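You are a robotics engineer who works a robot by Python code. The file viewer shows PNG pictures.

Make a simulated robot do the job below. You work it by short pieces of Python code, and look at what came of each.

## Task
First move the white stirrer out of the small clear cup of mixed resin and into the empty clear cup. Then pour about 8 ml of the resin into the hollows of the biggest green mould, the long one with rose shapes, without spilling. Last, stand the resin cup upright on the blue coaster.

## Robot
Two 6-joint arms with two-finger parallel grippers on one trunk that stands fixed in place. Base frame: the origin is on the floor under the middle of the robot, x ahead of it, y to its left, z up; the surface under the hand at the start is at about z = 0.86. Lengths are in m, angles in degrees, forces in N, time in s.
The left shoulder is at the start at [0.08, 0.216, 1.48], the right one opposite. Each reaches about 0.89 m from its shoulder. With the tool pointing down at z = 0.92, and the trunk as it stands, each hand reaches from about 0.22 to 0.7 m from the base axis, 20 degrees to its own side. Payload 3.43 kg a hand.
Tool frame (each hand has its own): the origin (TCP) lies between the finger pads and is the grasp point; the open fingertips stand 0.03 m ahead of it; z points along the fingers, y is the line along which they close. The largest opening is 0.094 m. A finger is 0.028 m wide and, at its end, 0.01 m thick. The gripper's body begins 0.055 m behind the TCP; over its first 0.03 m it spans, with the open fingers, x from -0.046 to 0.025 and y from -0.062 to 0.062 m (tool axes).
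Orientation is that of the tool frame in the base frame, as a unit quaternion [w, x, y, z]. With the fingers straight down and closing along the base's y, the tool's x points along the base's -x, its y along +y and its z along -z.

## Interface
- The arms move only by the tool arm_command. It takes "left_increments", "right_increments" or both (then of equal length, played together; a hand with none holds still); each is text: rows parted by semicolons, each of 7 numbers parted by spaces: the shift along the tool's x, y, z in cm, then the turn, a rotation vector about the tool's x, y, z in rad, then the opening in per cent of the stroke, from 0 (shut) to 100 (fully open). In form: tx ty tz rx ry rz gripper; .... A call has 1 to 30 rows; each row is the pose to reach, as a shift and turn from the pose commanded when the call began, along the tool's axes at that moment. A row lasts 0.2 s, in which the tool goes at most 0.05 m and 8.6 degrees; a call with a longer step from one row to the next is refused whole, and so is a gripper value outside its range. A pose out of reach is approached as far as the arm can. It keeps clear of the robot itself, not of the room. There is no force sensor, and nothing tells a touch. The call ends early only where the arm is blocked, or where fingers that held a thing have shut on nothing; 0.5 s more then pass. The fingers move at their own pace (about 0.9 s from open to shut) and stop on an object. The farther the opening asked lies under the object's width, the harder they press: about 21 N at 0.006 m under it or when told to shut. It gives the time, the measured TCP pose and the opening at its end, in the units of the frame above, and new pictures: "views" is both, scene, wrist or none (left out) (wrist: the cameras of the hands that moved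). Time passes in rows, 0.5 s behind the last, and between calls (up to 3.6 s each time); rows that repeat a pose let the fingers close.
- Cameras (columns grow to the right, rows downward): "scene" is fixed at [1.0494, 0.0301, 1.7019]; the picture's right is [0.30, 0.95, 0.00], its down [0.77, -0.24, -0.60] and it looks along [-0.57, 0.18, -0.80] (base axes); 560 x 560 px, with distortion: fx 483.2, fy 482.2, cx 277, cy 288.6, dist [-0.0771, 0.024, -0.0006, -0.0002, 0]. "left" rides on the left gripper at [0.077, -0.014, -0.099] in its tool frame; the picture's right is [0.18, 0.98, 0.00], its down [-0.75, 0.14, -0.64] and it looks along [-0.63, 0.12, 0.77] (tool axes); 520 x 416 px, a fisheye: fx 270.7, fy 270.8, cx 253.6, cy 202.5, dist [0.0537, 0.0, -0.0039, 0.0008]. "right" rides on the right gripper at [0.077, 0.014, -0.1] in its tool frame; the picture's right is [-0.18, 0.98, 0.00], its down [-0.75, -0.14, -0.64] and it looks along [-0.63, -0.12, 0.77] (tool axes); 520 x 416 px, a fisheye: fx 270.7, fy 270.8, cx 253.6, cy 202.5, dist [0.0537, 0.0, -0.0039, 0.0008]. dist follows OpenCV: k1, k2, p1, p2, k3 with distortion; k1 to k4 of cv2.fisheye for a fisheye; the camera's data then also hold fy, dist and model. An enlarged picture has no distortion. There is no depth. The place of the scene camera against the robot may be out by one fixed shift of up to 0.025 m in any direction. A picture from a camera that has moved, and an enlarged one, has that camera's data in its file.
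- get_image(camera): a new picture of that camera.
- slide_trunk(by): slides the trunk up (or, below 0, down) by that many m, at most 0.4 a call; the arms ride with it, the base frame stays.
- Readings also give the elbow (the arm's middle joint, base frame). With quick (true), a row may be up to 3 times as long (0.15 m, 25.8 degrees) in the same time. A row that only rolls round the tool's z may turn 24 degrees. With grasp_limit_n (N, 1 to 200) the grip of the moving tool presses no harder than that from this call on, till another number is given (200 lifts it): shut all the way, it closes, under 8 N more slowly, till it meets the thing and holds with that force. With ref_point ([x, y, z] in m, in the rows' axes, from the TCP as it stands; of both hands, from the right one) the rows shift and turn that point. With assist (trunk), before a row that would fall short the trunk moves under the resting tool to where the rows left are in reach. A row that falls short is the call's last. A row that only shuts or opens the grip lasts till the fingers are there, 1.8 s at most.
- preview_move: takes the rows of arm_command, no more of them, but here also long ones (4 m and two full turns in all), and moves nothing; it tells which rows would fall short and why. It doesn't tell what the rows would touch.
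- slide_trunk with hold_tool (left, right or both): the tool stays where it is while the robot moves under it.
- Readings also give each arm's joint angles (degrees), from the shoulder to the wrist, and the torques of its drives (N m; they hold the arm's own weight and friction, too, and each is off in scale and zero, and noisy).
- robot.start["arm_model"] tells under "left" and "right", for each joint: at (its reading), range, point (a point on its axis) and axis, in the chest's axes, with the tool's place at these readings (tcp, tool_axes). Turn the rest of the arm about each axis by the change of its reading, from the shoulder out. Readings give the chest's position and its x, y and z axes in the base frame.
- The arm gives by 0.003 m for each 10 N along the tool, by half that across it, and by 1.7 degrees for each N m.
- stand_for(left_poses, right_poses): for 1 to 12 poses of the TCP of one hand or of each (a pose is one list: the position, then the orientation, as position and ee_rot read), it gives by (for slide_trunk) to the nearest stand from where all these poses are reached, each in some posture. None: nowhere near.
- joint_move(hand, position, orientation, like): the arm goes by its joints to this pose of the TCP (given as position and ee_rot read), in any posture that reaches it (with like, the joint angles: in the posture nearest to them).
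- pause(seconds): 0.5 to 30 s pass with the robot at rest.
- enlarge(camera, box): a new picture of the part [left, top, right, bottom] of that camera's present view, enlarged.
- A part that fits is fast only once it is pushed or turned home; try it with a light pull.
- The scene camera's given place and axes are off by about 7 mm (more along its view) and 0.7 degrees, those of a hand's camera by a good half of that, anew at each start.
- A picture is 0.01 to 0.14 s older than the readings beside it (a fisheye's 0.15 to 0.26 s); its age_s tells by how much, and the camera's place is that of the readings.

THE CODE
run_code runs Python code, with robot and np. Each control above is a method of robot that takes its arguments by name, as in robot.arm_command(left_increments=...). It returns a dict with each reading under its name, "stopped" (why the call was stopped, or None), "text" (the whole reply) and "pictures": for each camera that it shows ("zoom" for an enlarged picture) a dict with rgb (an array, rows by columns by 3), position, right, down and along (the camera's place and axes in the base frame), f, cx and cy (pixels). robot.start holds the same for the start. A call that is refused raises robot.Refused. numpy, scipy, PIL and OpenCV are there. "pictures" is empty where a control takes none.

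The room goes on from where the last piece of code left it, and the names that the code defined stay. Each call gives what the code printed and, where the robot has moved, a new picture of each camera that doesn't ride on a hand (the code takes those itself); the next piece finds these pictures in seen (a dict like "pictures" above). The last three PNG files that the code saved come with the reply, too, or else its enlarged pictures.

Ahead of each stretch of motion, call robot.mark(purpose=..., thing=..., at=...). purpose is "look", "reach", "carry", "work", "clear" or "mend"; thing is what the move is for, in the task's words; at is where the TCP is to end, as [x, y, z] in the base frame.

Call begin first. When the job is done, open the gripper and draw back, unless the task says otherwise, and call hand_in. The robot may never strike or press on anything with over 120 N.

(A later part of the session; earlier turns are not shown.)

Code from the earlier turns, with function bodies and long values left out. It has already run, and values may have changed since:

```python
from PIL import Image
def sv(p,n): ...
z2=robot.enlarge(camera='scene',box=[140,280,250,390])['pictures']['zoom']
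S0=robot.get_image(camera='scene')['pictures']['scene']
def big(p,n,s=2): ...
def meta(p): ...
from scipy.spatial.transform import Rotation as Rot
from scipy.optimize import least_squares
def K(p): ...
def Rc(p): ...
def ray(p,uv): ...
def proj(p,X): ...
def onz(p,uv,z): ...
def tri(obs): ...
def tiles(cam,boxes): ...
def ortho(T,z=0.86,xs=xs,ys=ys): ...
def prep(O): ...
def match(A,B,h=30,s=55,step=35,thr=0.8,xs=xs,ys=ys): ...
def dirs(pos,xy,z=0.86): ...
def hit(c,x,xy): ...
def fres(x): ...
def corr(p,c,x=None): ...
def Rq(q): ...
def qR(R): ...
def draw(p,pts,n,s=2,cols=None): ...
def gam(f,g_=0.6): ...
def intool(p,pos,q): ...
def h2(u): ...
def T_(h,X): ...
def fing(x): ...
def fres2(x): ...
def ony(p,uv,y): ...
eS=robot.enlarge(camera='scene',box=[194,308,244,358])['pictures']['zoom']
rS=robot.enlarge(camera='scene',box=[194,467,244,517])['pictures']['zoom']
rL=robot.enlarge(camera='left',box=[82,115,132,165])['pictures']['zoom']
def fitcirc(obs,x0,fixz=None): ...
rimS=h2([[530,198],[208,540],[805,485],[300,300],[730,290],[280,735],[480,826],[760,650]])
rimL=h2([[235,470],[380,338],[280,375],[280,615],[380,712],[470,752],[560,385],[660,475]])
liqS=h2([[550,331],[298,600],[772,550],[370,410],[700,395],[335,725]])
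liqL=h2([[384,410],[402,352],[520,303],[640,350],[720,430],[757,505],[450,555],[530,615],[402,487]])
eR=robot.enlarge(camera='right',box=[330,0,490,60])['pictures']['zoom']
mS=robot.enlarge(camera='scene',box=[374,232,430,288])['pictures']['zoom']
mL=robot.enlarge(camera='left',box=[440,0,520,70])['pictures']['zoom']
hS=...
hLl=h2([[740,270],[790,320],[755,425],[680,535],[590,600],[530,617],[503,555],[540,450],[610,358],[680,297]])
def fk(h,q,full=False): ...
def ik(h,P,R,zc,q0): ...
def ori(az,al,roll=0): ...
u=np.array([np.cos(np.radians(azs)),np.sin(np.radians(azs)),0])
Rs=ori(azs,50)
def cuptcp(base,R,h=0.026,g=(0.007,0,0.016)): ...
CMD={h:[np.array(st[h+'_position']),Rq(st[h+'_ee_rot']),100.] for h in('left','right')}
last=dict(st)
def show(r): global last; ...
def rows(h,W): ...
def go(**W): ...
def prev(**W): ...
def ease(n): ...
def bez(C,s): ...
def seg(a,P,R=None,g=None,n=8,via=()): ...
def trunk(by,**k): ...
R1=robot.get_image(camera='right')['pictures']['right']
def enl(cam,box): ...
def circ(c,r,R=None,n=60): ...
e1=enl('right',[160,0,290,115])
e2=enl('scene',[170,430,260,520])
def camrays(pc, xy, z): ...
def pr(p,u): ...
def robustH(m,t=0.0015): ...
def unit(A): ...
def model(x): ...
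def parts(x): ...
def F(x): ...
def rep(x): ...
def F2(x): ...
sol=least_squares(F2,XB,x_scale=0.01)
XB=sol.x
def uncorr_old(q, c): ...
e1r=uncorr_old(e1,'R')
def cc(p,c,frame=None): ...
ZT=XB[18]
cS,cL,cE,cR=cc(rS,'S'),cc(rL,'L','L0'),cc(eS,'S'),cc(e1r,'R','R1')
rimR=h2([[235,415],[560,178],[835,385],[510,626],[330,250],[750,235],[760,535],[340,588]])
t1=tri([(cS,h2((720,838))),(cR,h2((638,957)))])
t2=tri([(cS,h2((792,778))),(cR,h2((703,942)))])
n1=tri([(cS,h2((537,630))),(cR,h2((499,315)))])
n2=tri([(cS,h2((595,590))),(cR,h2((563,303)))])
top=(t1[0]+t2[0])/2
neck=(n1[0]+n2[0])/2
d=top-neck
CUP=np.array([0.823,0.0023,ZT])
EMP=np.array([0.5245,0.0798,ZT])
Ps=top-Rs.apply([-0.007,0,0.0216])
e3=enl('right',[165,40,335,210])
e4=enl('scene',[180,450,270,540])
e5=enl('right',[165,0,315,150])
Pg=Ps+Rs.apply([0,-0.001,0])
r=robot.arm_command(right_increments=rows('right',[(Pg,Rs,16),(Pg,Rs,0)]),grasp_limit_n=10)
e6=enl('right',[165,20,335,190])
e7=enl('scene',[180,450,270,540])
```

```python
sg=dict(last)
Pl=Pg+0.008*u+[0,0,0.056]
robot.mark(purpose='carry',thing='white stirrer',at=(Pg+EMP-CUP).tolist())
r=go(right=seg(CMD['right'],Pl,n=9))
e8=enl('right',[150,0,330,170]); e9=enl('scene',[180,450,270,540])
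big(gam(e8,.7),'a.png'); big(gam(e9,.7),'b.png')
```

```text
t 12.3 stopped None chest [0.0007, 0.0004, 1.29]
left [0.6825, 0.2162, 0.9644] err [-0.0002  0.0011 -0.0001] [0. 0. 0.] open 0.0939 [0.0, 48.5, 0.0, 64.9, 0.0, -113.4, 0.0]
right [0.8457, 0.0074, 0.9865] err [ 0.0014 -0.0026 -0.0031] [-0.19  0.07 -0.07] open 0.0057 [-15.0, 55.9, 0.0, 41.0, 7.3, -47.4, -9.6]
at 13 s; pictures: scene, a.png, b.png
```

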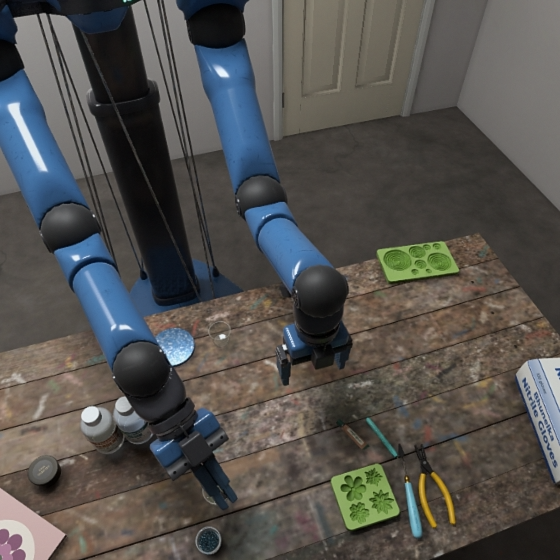

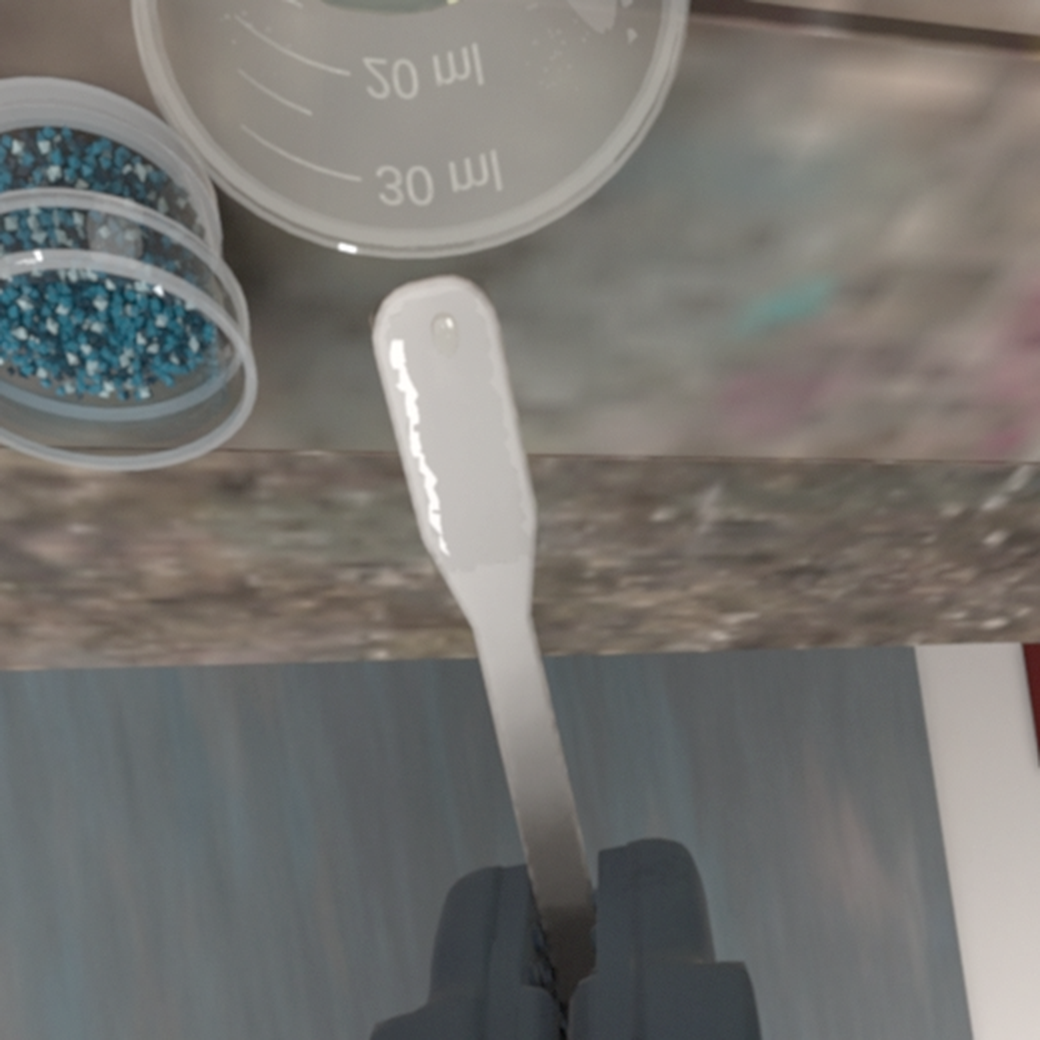

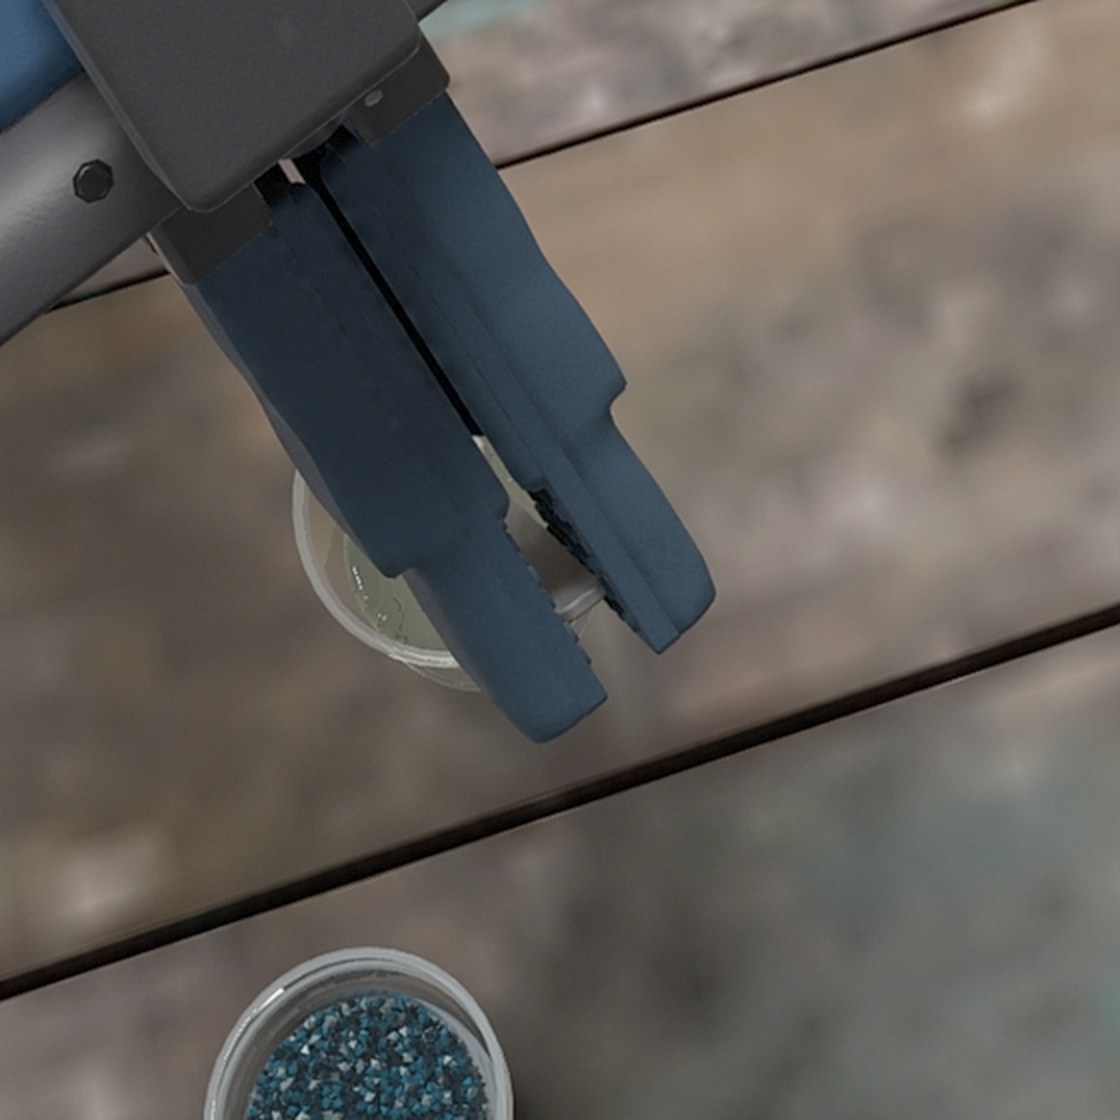

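```python
ims=[]
ims.append(gam(enl('right',[190,40,270,120]),.7)['rgb'])
for i in range(2):
    r=robot.pause(seconds=2); ims.append(gam(enl('right',[190,40,270,120]),.7)['rgb']); print(r['t'])
Image.fromarray(np.hstack(ims)).save('a.png'); show(r)
```

```text
18.6
20.8
t 20.8 stopped None chest [0.0007, 0.0004, 1.29]
left [0.6825, 0.2162, 0.9644] err [-0.0002  0.0011 -0.0001] [0. 0. 0.] open 0.0939 [0.0, 48.5, 0.0, 64.9, 0.0, -113.3, 0.0]
right [0.8456, 0.0073, 0.9863] err [ 0.0013 -0.0027 -0.0033] [-0.19  0.07 -0.07] open 0.0057 [-15.0, 55.9, 0.0, 41.0, 7.3, -47.4, -9.6]
at 21 s; pictures: scene, a.png
```

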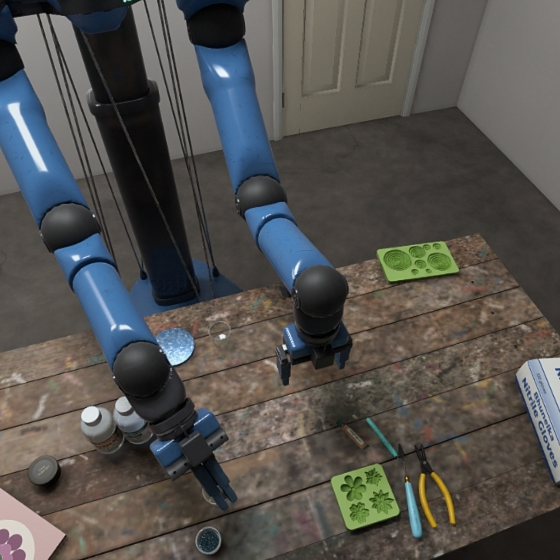

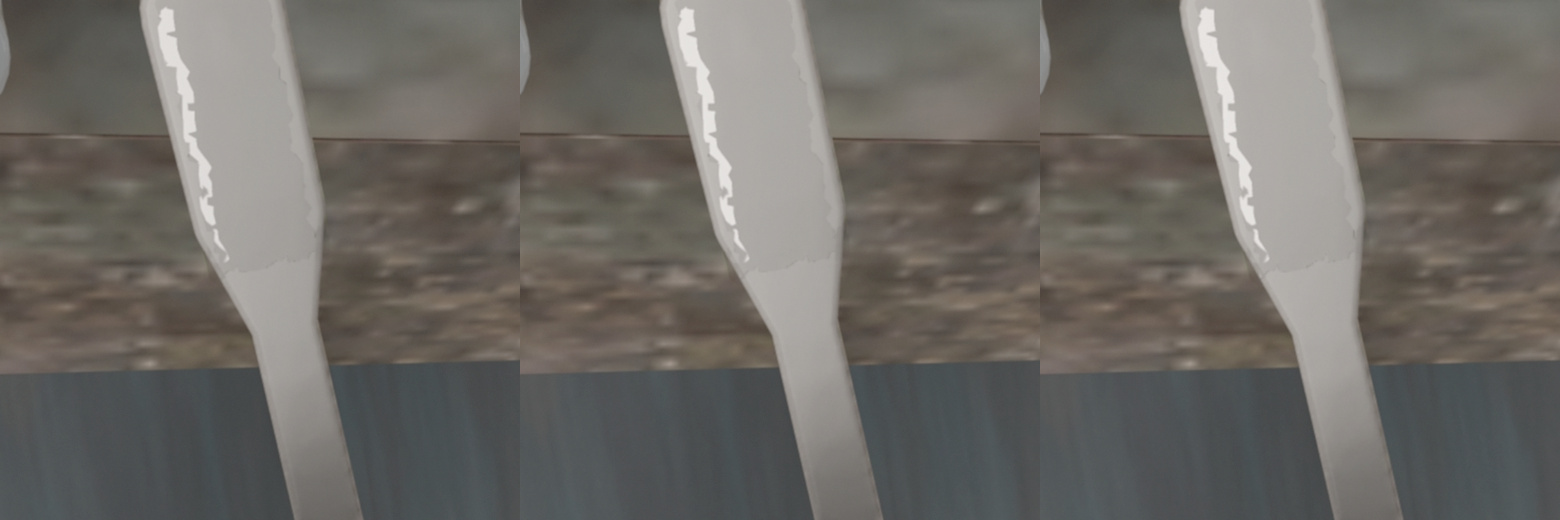

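```python
e8=enl('right',[150,0,330,170]); big(gam(e8,.7),'c.png',1)
CMD['right'][0]=CMD['right'][0]+[0.0008,0,-0.003]
Pe=np.array(sg['right_position'])+EMP-CUP
Pa=Pe+0.006*u+[0,0,0.047]
W=seg(CMD['right'],Pa,n=13,via=[(CMD['right'][0]+Pa)/2+[-0.08,0.025,0.02]])
prev(right=W)
robot.mark(purpose='carry',thing='white stirrer',at=Pe.tolist())
r=go(right=W)
e10=enl('right',[140,0,320,120]); e11=enl('scene',[175,275,265,365])
draw(gam(e10,.7),[proj(e10,circ(EMP+[0,0,.0395],.0226))],'a.png')
def tips(h): 
    pts=np.array([[x,sy*(last[h+'_opening']/2+.0009),0.0299] for x in(-.0136,.0136) for sy in(-1,1)])
    return np.array(last[h+'_position'])+Rq(last[h+'_ee_rot']).apply(pts)
draw(gam(e11,.7),[proj(e11,tips('right'))],'b.png')
```

```text
every row is in reach
t 28.0 stopped None chest [0.0005, 0.0004, 1.29]
left [0.6824, 0.2163, 0.9644] err [-0.0003  0.0012 -0.0001] [0. 0. 0.] open 0.0939 [0.0, 48.5, 0.0, 64.9, 0.0, -113.4, 0.0]
right [0.5441, 0.0859, 0.9773] err [-0.0005 -0.0015  0.0002] [-0.06 -0.06 -0.01] open 0.0057 [-37.4, 14.1, 0.0, 112.8, -12.0, -78.3, 12.5]
at 28 s; pictures: scene, c.png, a.png, b.png
```

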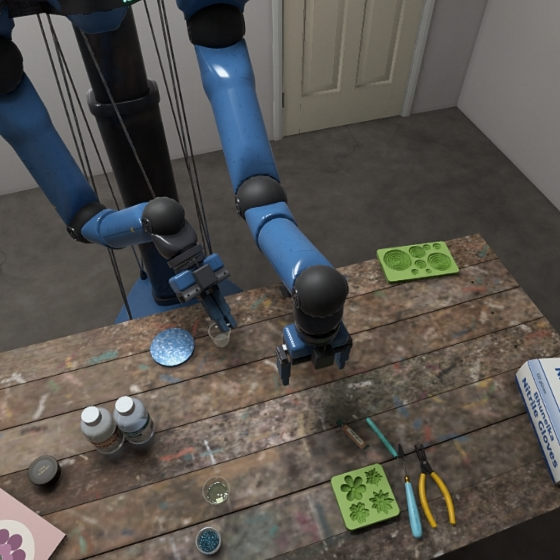

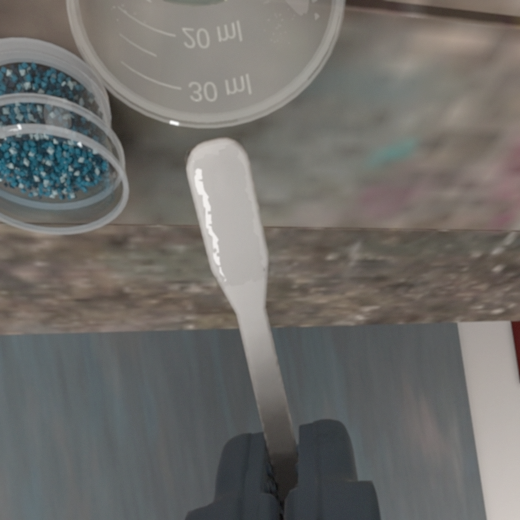

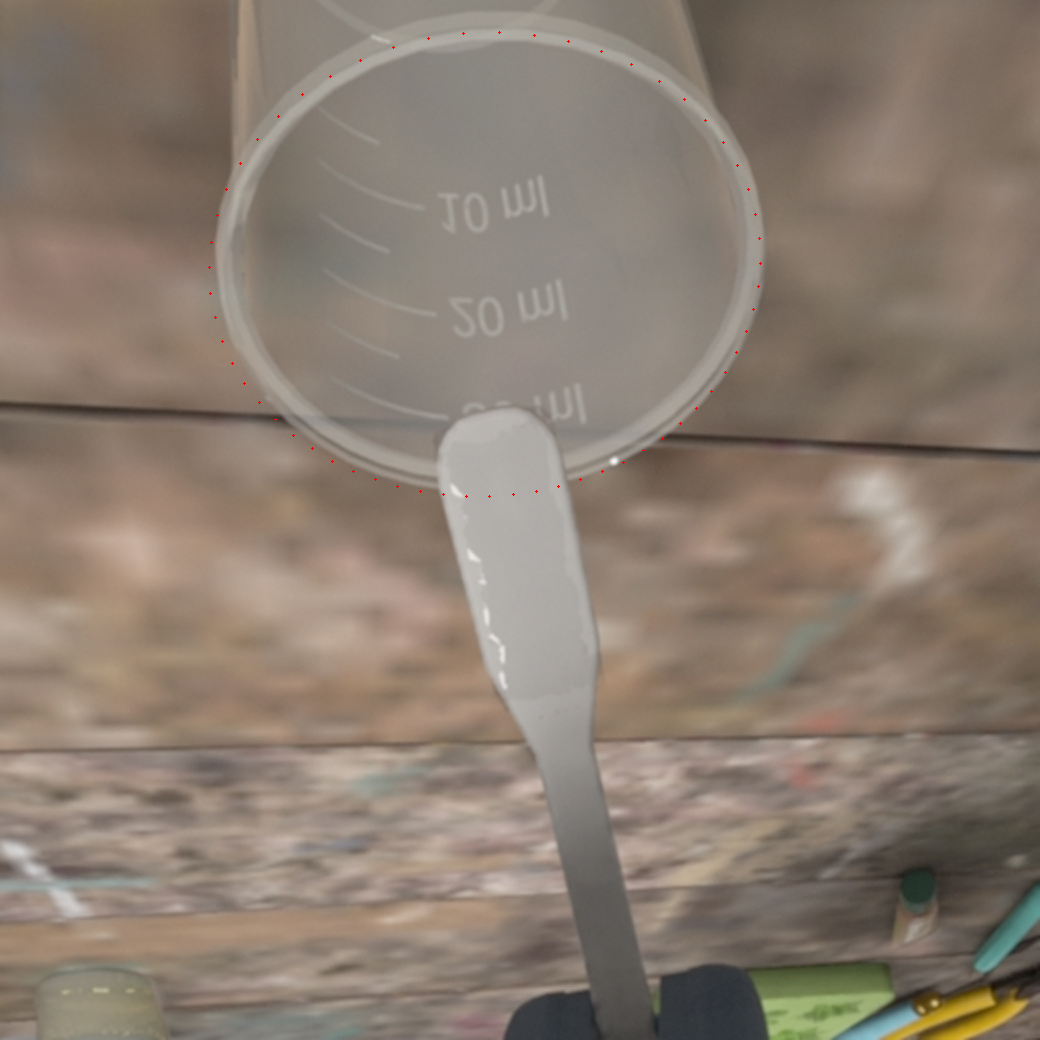

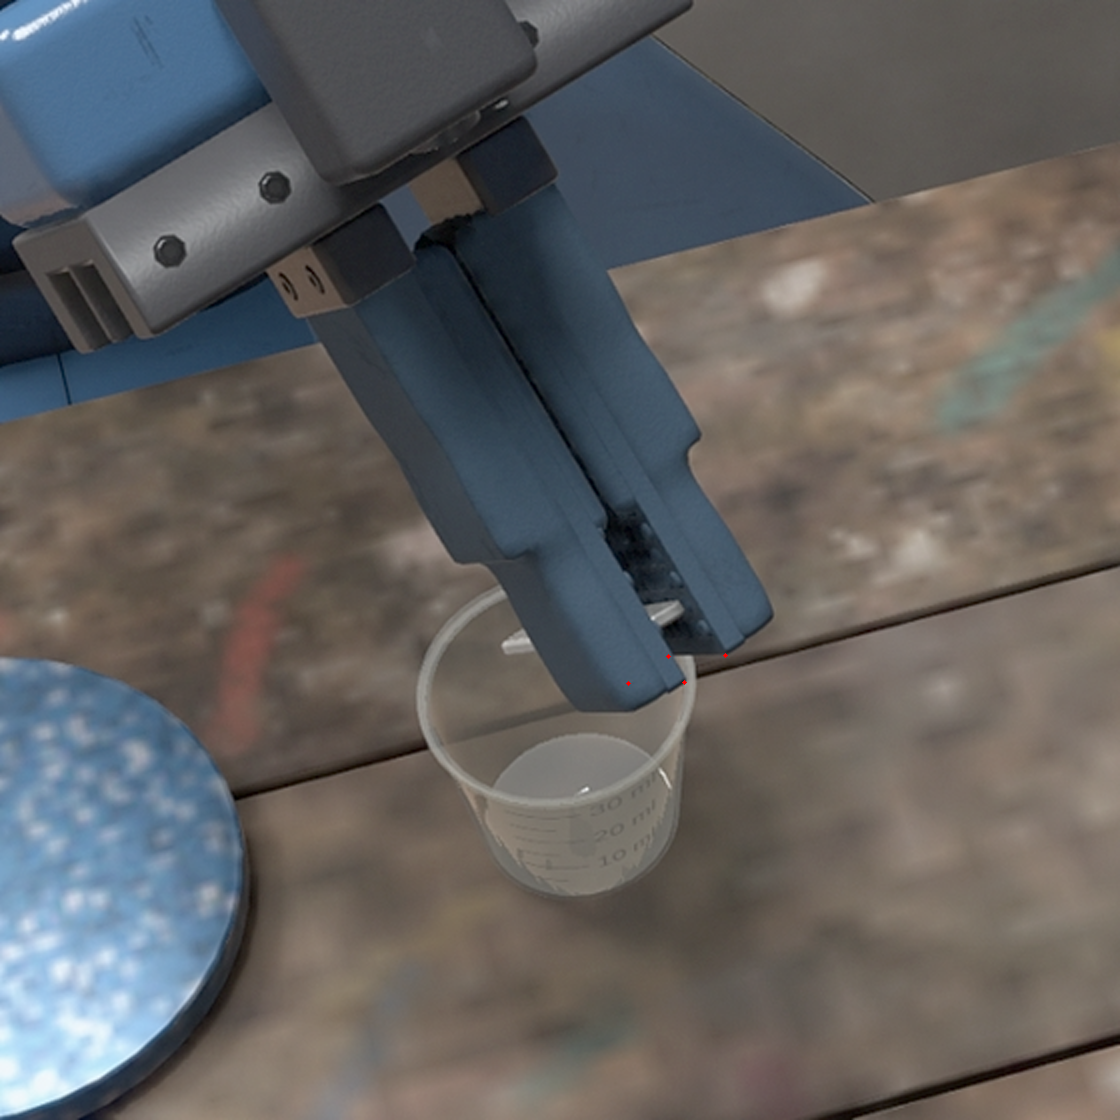

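```python
Pd=Pe+0.0007*u+[0,0,0.002]
robot.mark(purpose='carry',thing='white stirrer',at=Pd.tolist())
r=go(right=seg(CMD['right'],Pd,n=8))
e12=enl('right',[165,20,335,190]); e13=enl('scene',[175,285,265,375])
draw(gam(e12,.7),[proj(e12,circ(EMP+[0,0,.0395],.0226))],'a.png')
draw(gam(e13,.7),[proj(e13,tips('right')),proj(e13,circ(EMP+[0,0,.0398],.0226))],'b.png')
```

```text
t 30.6 stopped None chest [0.0006, 0.0004, 1.29]
left [0.6825, 0.2163, 0.9644] err [-0.0002  0.0012 -0.0001] [0. 0. 0.] open 0.0939 [0.0, 48.5, 0.0, 64.9, 0.0, -113.4, 0.0]
right [0.5375, 0.0839, 0.9336] err [-0.0021 -0.0016  0.0015] [-0.03  0.1   0.13] open 0.0057 [-37.7, 10.1, 0.0, 109.5, -12.6, -71.1, 14.3]
at 31 s; pictures: scene, a.png, b.png
```

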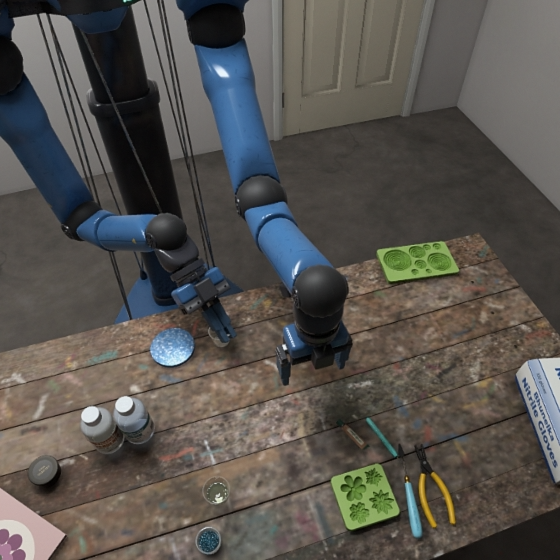

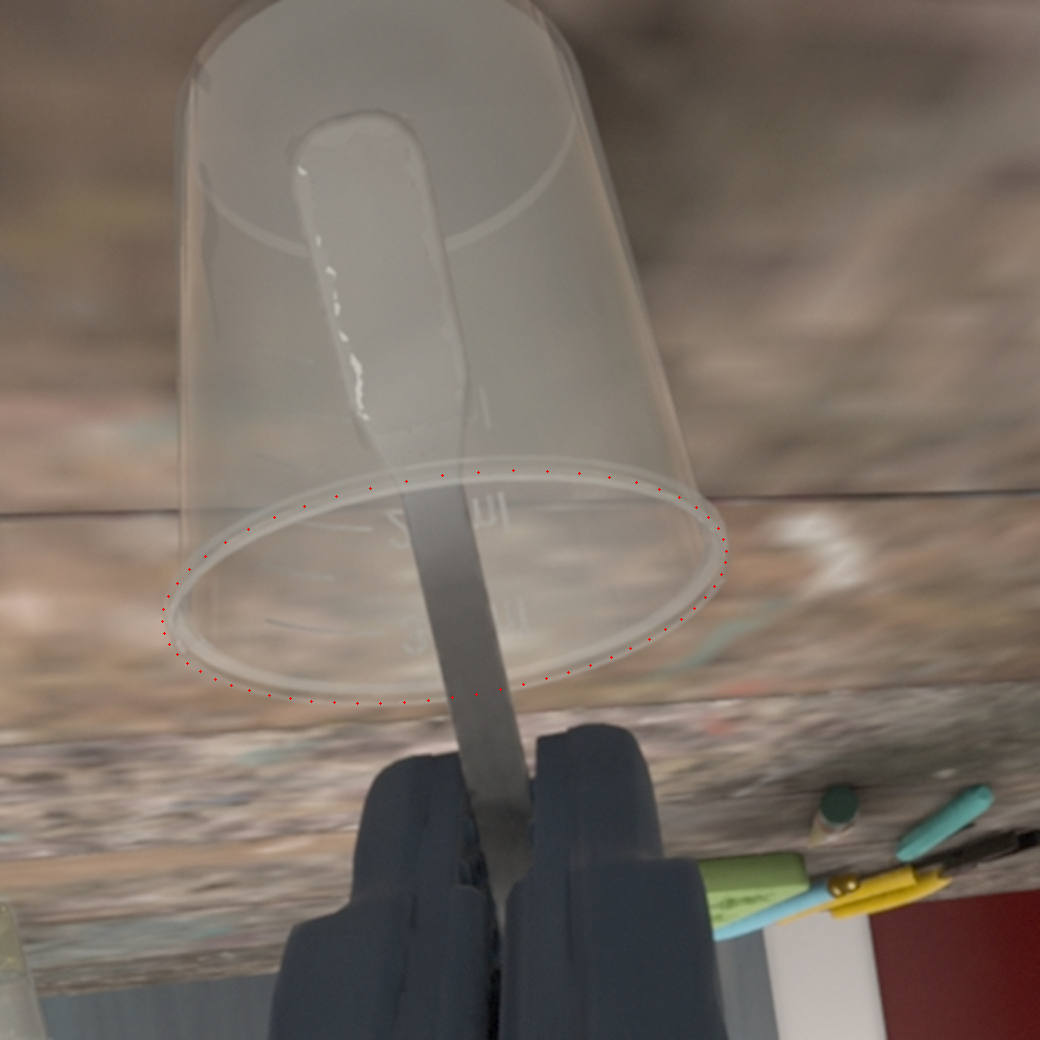

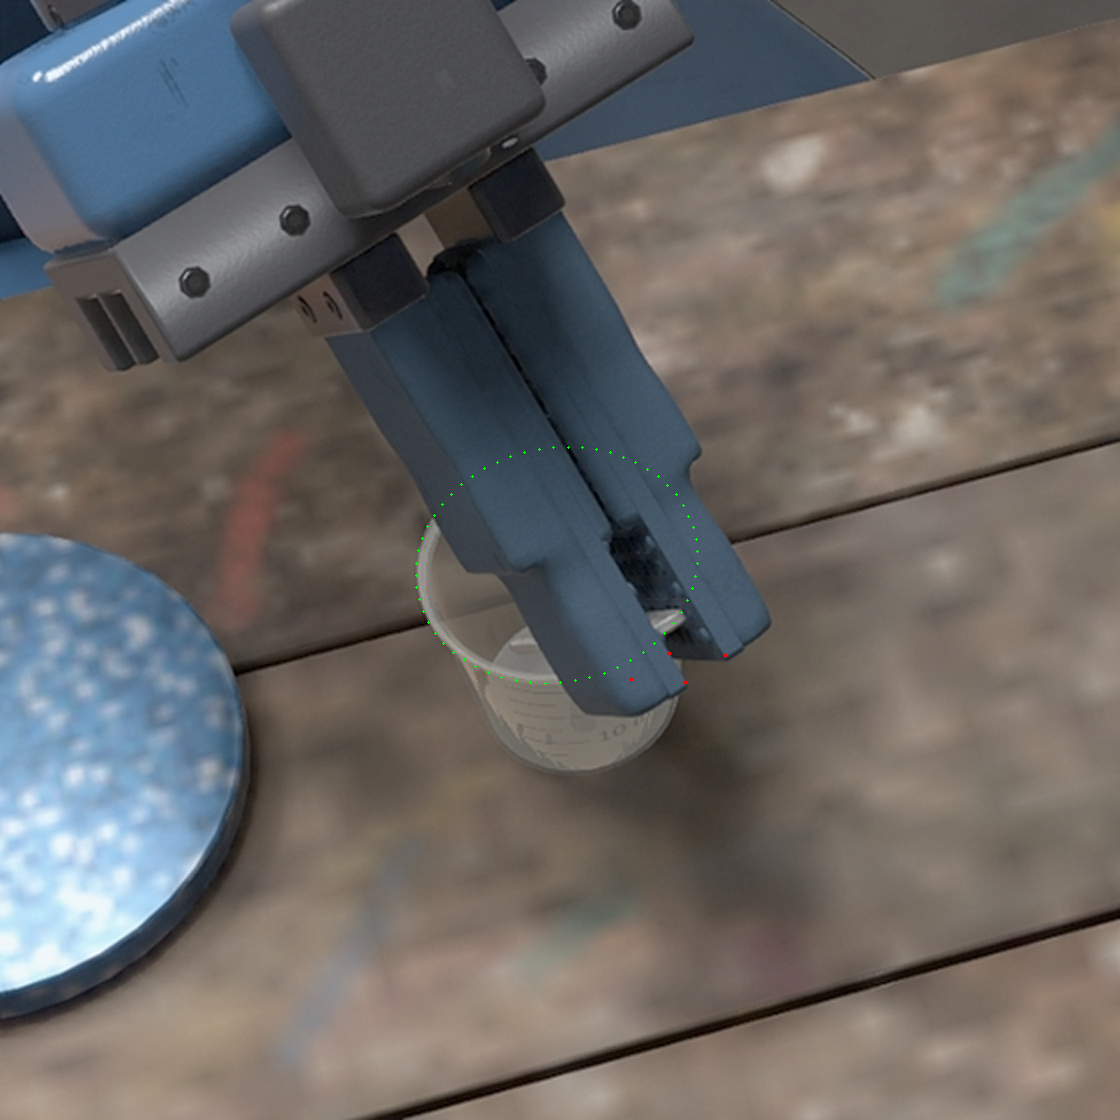

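```python
Pd2=Pd+0.001*u+[0,0,-0.0025]
robot.mark(purpose='clear',thing='white stirrer',at=Pd2.tolist())
r=go(right=[((Pd+Pd2)/2,Rs,0),(Pd2,Rs,0),(Pd2,Rs,28)])
e12=enl('right',[165,20,335,190]); e13=enl('scene',[175,285,265,375])
draw(gam(e12,.7),[proj(e12,circ(EMP+[0,0,.0395],.0226))],'a.png')
draw(gam(e13,.7),[proj(e13,circ(EMP+[0,0,.0398],.0226))],'b.png')
e14=enl('scene',[194,467,244,517]); draw(gam(e14,.8),[proj(e14,circ(CUP+[0,0,.0398],.0226))],'c.png')
```

```text
t 32.1 stopped None chest [0.0007, 0.0004, 1.2899]
left [0.6825, 0.2162, 0.9643] err [-0.0002  0.0011 -0.0002] [0. 0. 0.] open 0.0939 [0.0, 48.5, 0.0, 64.9, 0.0, -113.4, 0.0]
right [0.5401, 0.0837, 0.9297] err [-0.0005 -0.0021  0.0001] [-0.03  0.1   0.13] open 0.0269 [-37.5, 10.2, 0.0, 108.8, -12.5, -70.6, 14.3]
at 34 s; pictures: scene, a.png, b.png, c.png
```

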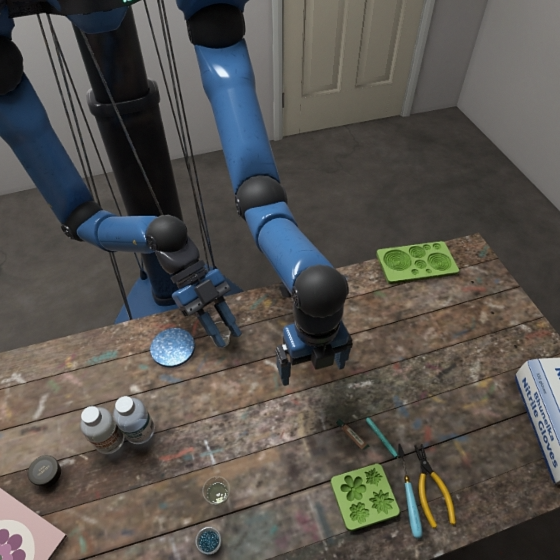

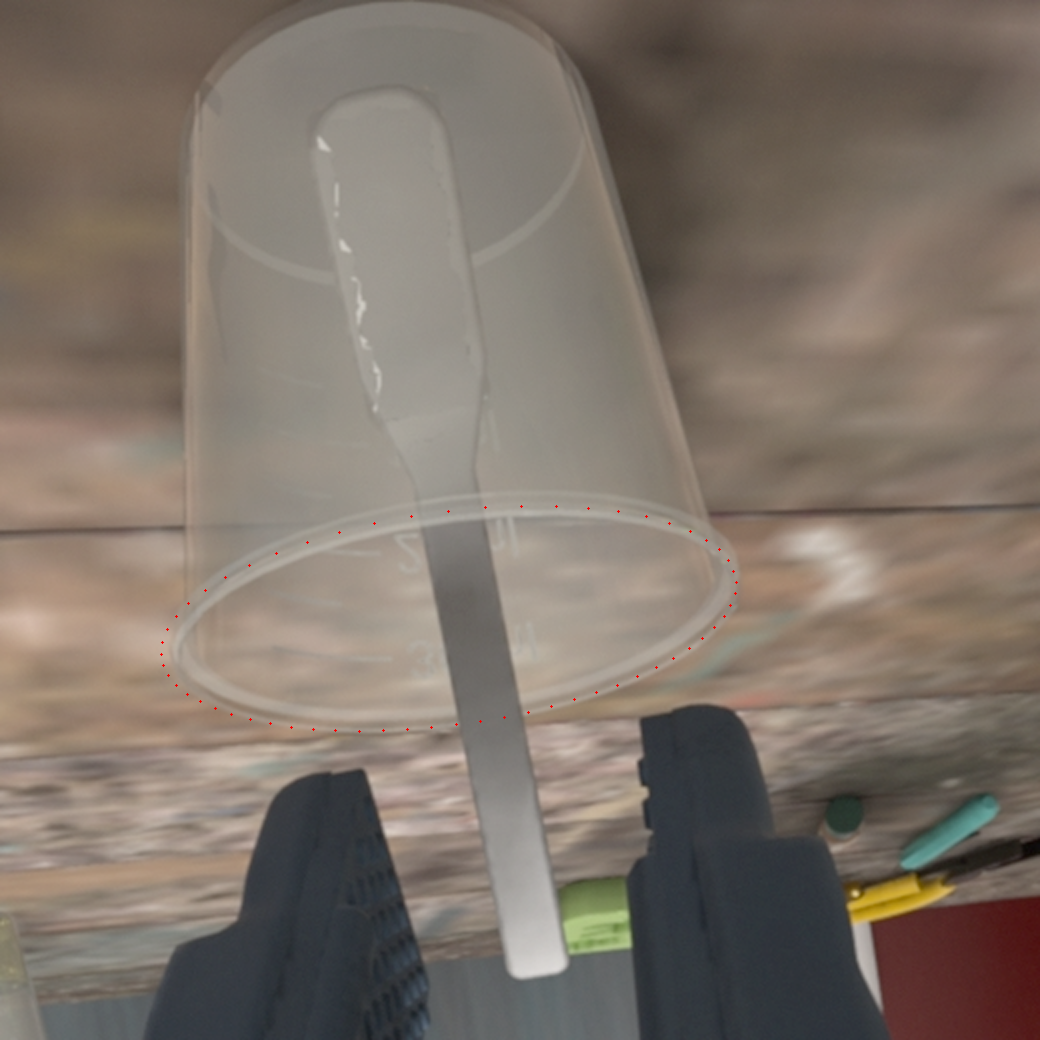

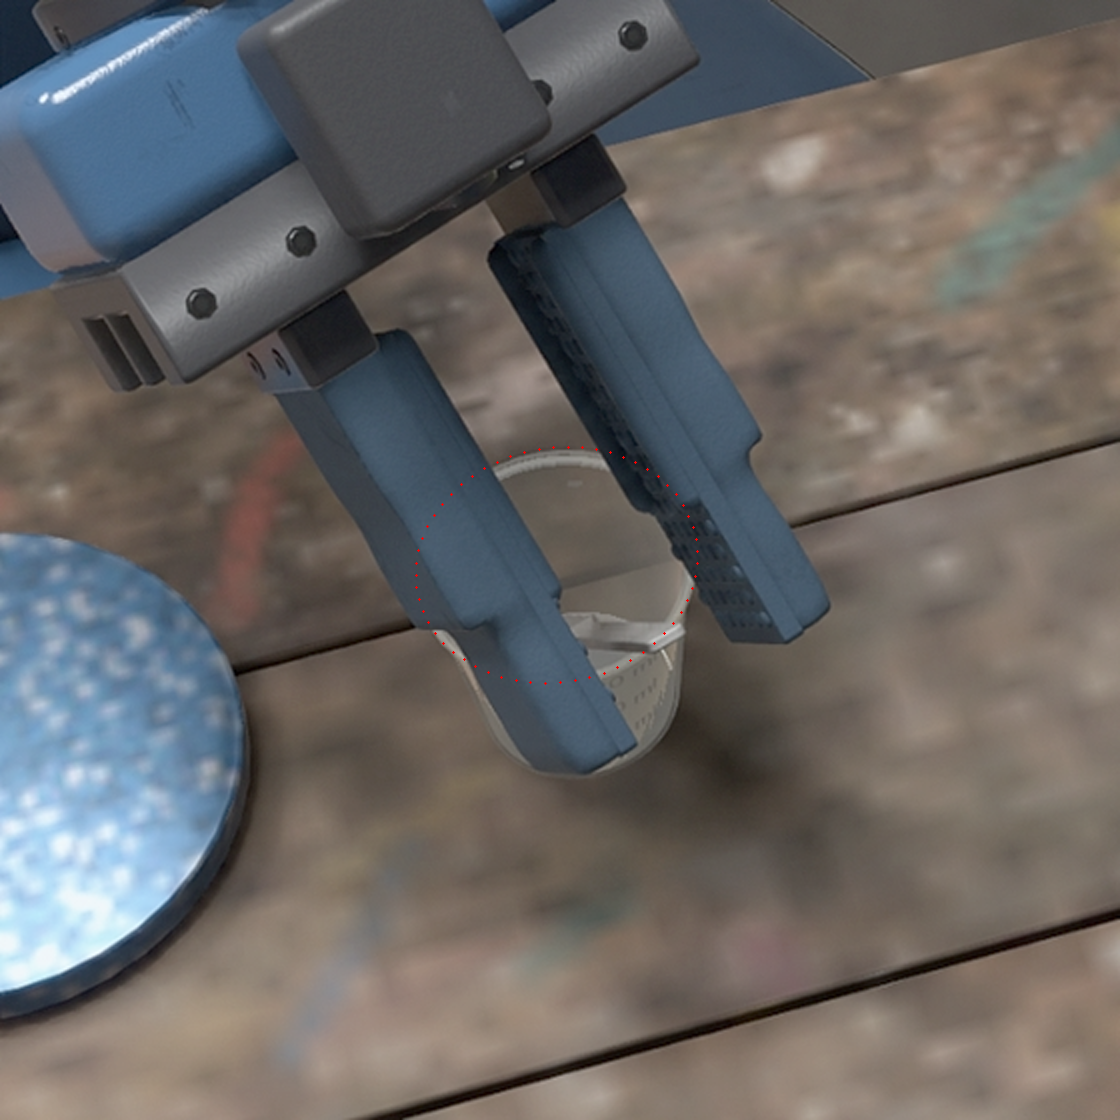

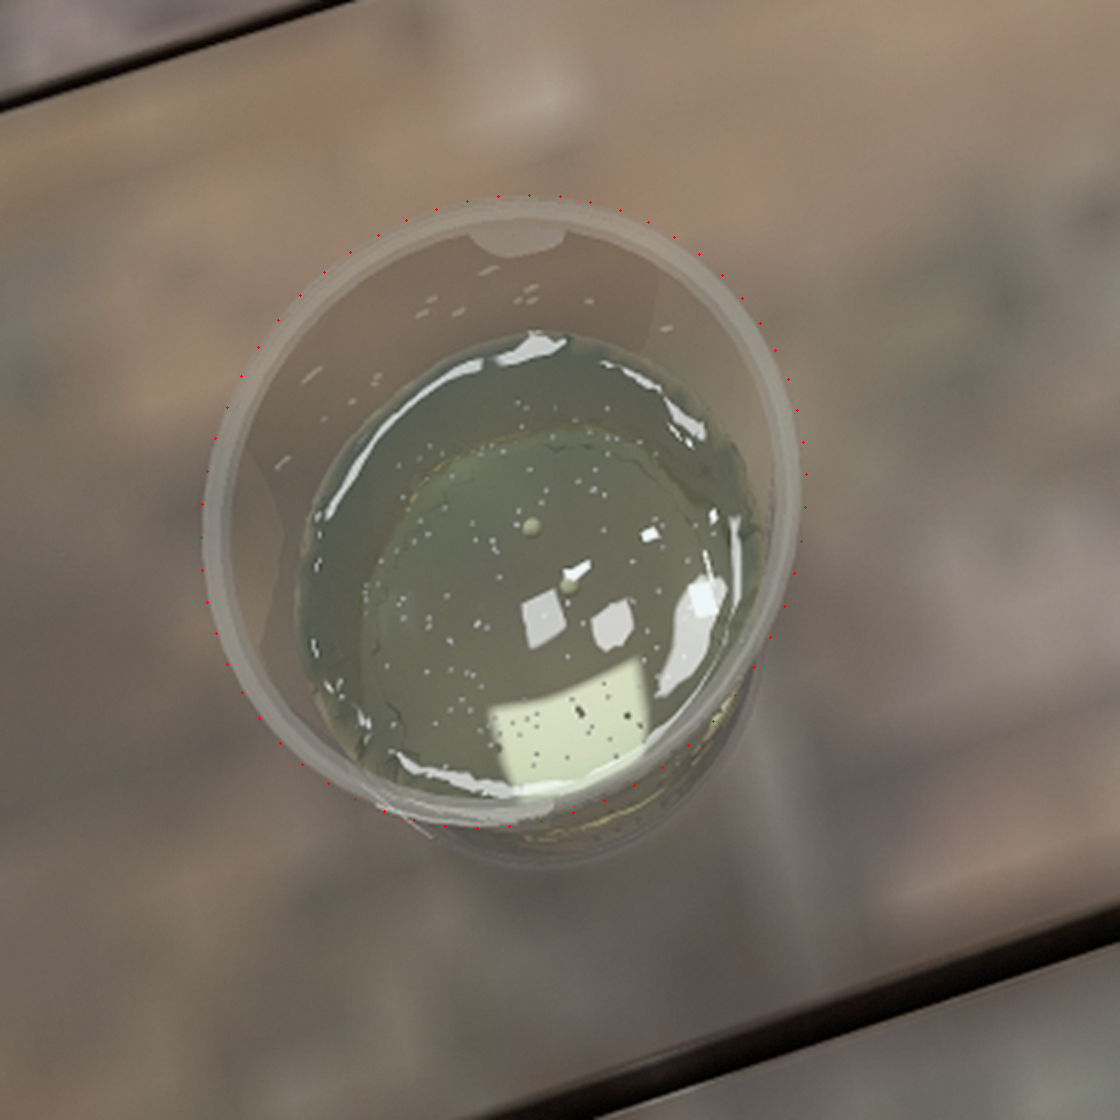

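```python
Pk=np.array([0.52,-0.21,0.975]); P0=CMD['right'][0]
W=seg(CMD['right'],Pk,ori(40,50),n=13,via=[P0-0.03*u+[0,0,0.07],P0-0.04*u+[0,-0.03,0.08]])
Rg=ori(-16,50); GT=np.array([0,0,0.014]); HR=0.0393
Pc=CUP+[-0.0002,-0.0003,HR]-Rg.apply(GT); print(Pc)
CMD['left'][0]=np.array([0.6825,0.216,0.9645])
def seg2(a,P,R,g,n,via=(),f=0.8):
    P0,R0_,g0=a; w=(R0_.inv()*R).as_rotvec(); o=[]
    for i,s in enumerate(ease(n)):
        t=min(1,(i+1)/n/f); t=t*t*(3-2*t)
        o.append((bez([P0,*via,P],s),R0_*Rot.from_rotvec(w*t),g0+(g-g0)*t))
    return o
WL=seg2(CMD['left'],Pc,Rg,72,17,via=[Pc-Rg.apply([0,0,.14]),Pc-Rg.apply([0,0,.07])],f=0.7)
for P,R,g in WL: print(Rg.inv().apply(P-Pc),round(np.degrees((R*Rg.inv()).magnitude()),1))
print([ (w[0]-P0).round(3).tolist() for w in W[:6]])
prev(right=W)
robot.mark(purpose='clear',thing='white stirrer',at=Pk.tolist())
r=go(right=W)
prev(left=WL)
```

```text
[0.8125 0.005  0.9085]
[ 0.0726  0.1621 -0.1752] 51.3
[ 0.0666  0.1486 -0.1719] 48.4
[ 0.0578  0.129  -0.1666] 44.1
[ 0.0476  0.1062 -0.1591] 38.6
[ 0.0371  0.0828 -0.1495] 32.4
[ 0.0273  0.0609 -0.1377] 25.9
[ 0.0188  0.042  -0.124 ] 19.3
[ 0.0121  0.0269 -0.1088] 13.2
[ 0.0071  0.0158 -0.0925] 7.8
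[ 0.0038  0.0084 -0.0758] 3.6
[ 0.0017  0.0039 -0.0592] 0.9
[ 0.0007  0.0015 -0.0435] 0.0
[ 0.0002  0.0005 -0.0293] 0.0
[ 0.      0.0001 -0.0173] 0.0
[ 0.     0.    -0.008] 0.0
[ 0.      0.     -0.0021] 0.0
[0. 0. 0.] 0.0
[[-0.001, -0.001, 0.003], [-0.005, -0.002, 0.013], [-0.01, -0.006, 0.025], [-0.016, -0.013, 0.038], [-0.021, -0.025, 0.05], [-0.025, -0.045, 0.059]]
every row is in reach
t 40.8 stopped None chest [0.0005, 0.0004, 1.29]
left [0.6824, 0.2162, 0.9644] err [-0.0001  0.0002 -0.0001] [0. 0. 0.] open 0.0939 [0.0, 48.5, 0.0, 64.9, 0.0, -113.4, 0.0]
right [0.5189, -0.2095, 0.9744] err [-0.0011  0.0005 -0.0006] [ 0.11 -0.04 -0.34] open 0.0269 [16.6, 4.2, 0.0, 125.7, 39.9, -94.9, -39.8]
every row is in reach
at 41 s; pictures: scene
```

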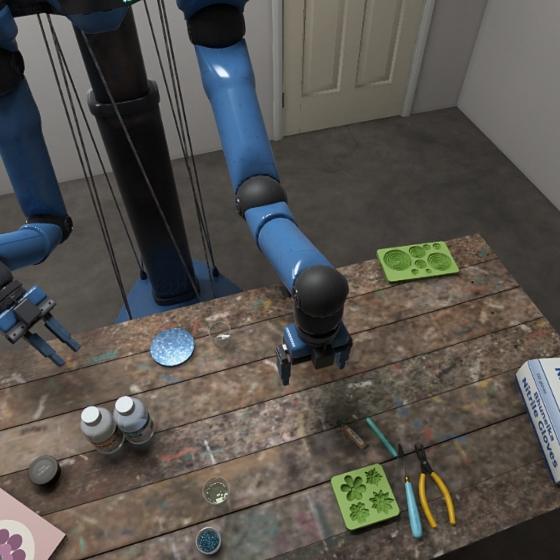

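```python
robot.mark(purpose='reach',thing='small clear cup of mixed resin',at=Pc.tolist())
r=go(left=WL); s3=dict(last)
e15=enl('left',[150,40,370,260]); e16=enl('scene',[170,445,260,535])
draw(gam(e15,.7),[proj(e15,circ(CUP+[0,0,.0395],.0226)),proj(e15,circ(CUP,.016))],'a.png')
draw(gam(e16,.7),[proj(e16,tips('left'))],'b.png')
```

```text
t 44.9 stopped None chest [0.0005, 0.0004, 1.29]
left [0.8108, 0.0039, 0.9075] err [-0.0017 -0.0011 -0.001 ] [-0.07  0.09 -0.14] open 0.069 [-16.2, 45.8, 0.0, 46.4, -0.1, -42.3, 0.2]
right [0.519, -0.2098, 0.9741] err [-0.001   0.0002 -0.0009] [0.15 0.03 0.09] open 0.0269 [16.7, 4.4, 0.0, 125.4, 40.2, -95.1, -40.2]
at 45 s; pictures: scene, a.png, b.png
```

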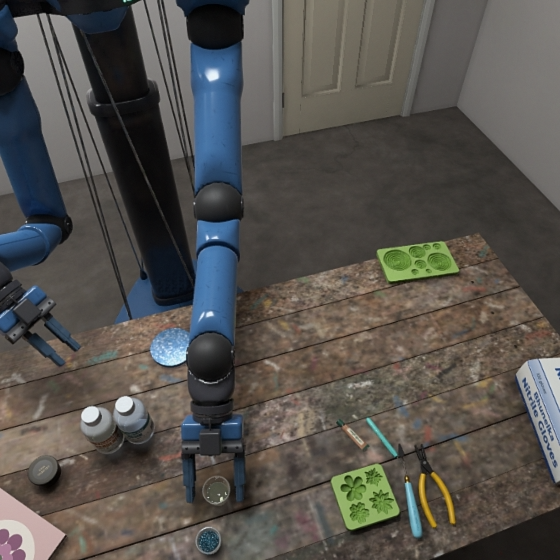

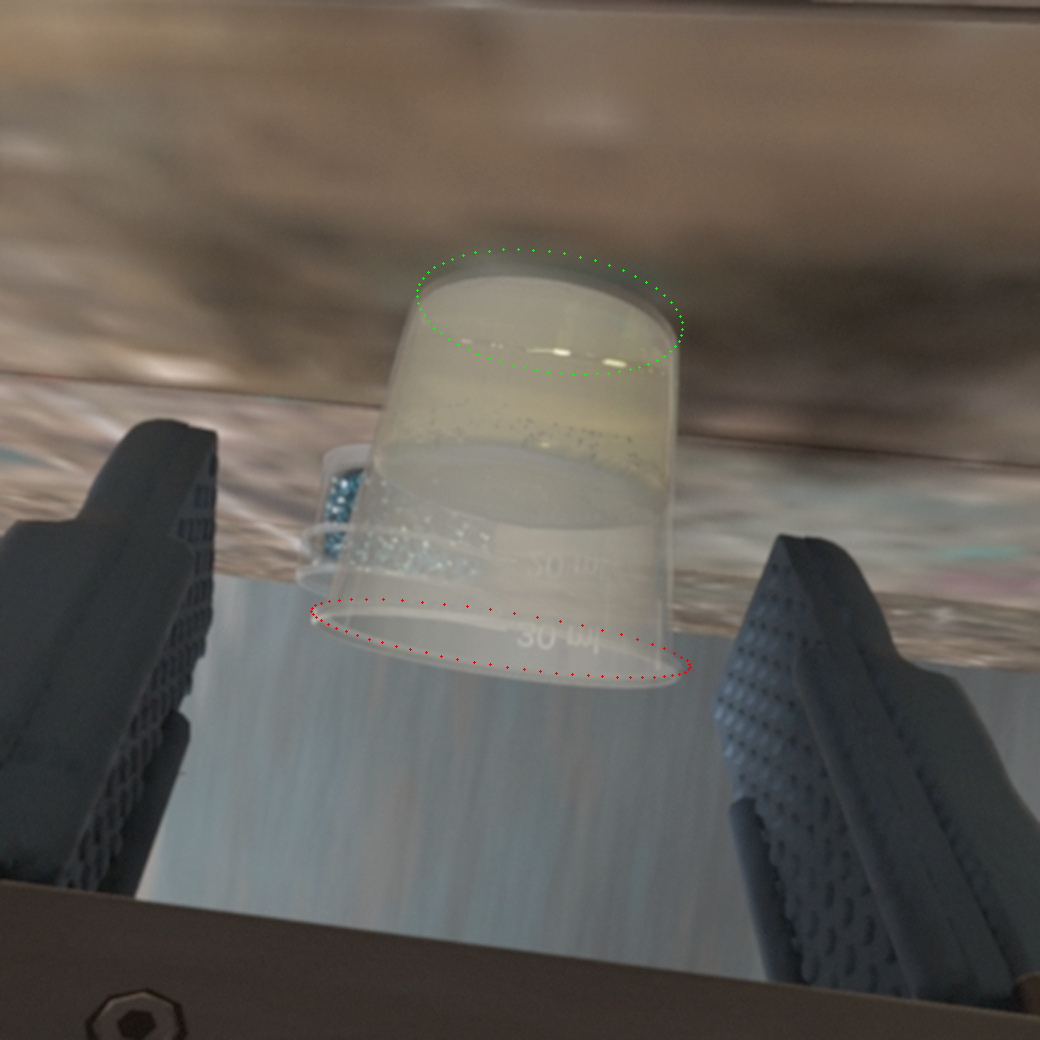

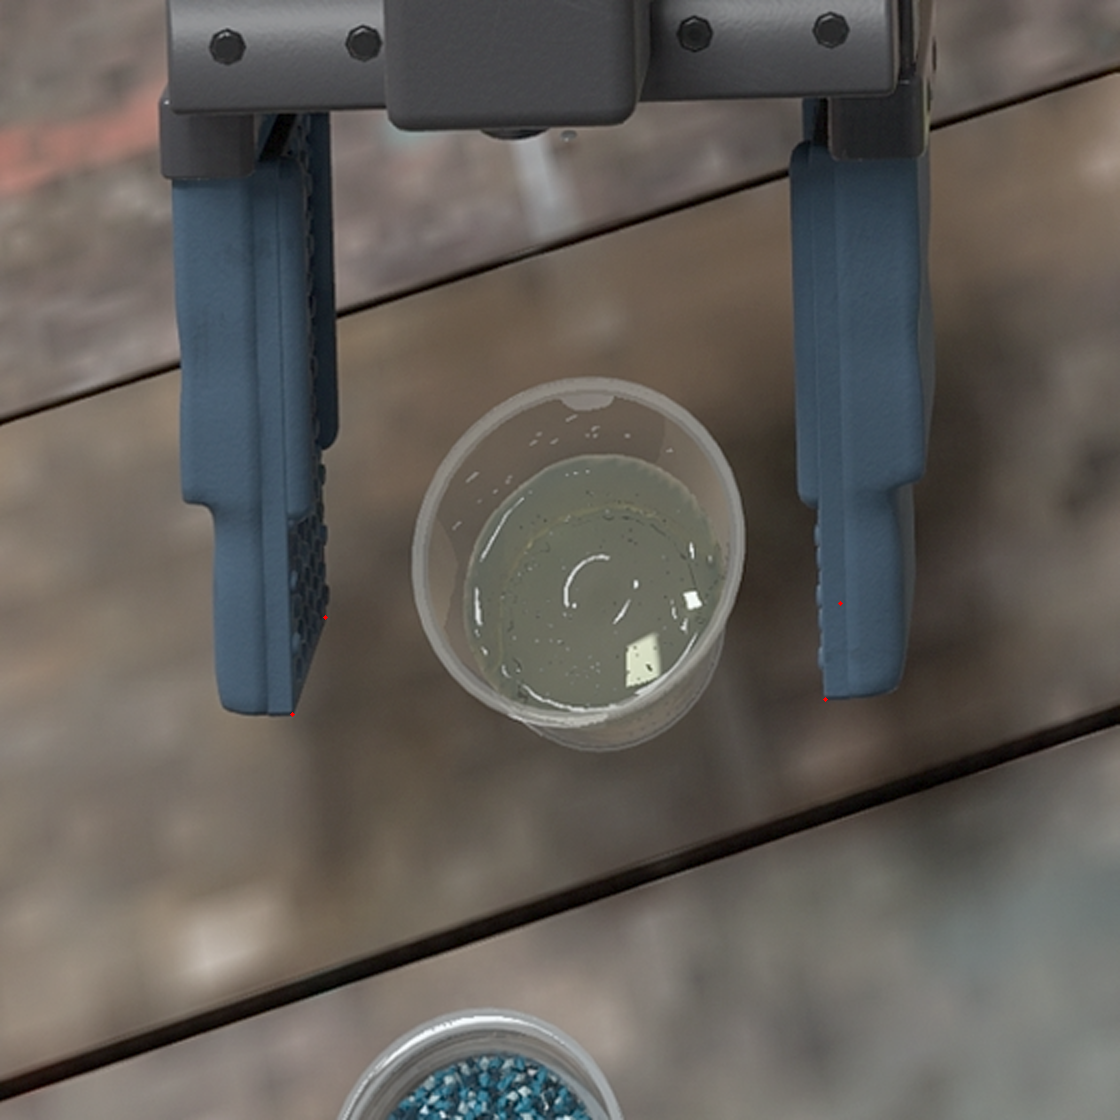

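```python
e17=enl('left',[205,85,315,195]); big(gam(e17,.9),'c.png')
Pc2=Pc+Rg.apply([0,0.001,0.001])
r=robot.arm_command(left_increments=rows('left',[(Pc2,Rg,60),(Pc2,Rg,0)]),grasp_limit_n=8); CMD['left']=[Pc2,Rg,0]; show(r); s4=dict(last)
e18=enl('left',[195,80,325,210]); e19=enl('scene',[180,455,250,525])
big(gam(e18,.8),'a.png')
draw(gam(e19,.7),[proj(e19,tips('left')),proj(e19,circ(CUP+[0,0,.0398],.0226))],'b.png')
```

```text
t 51.9 stopped None chest [0.0006, 0.0003, 1.29]
left [0.8128, 0.0042, 0.9072] err [-0.0007 -0.0015 -0.0007] [-0.    0.18  0.  ] open 0.0415 [-16.1, 46.1, 0.0, 45.8, 0.1, -42.2, 0.1]
right [0.519, -0.2099, 0.974] err [-0.001   0.0001 -0.001 ] [0.15 0.03 0.09] open 0.0269 [16.7, 4.4, 0.0, 125.4, 40.2, -95.2, -40.2]
at 52 s; pictures: scene, c.png, a.png, b.png
```

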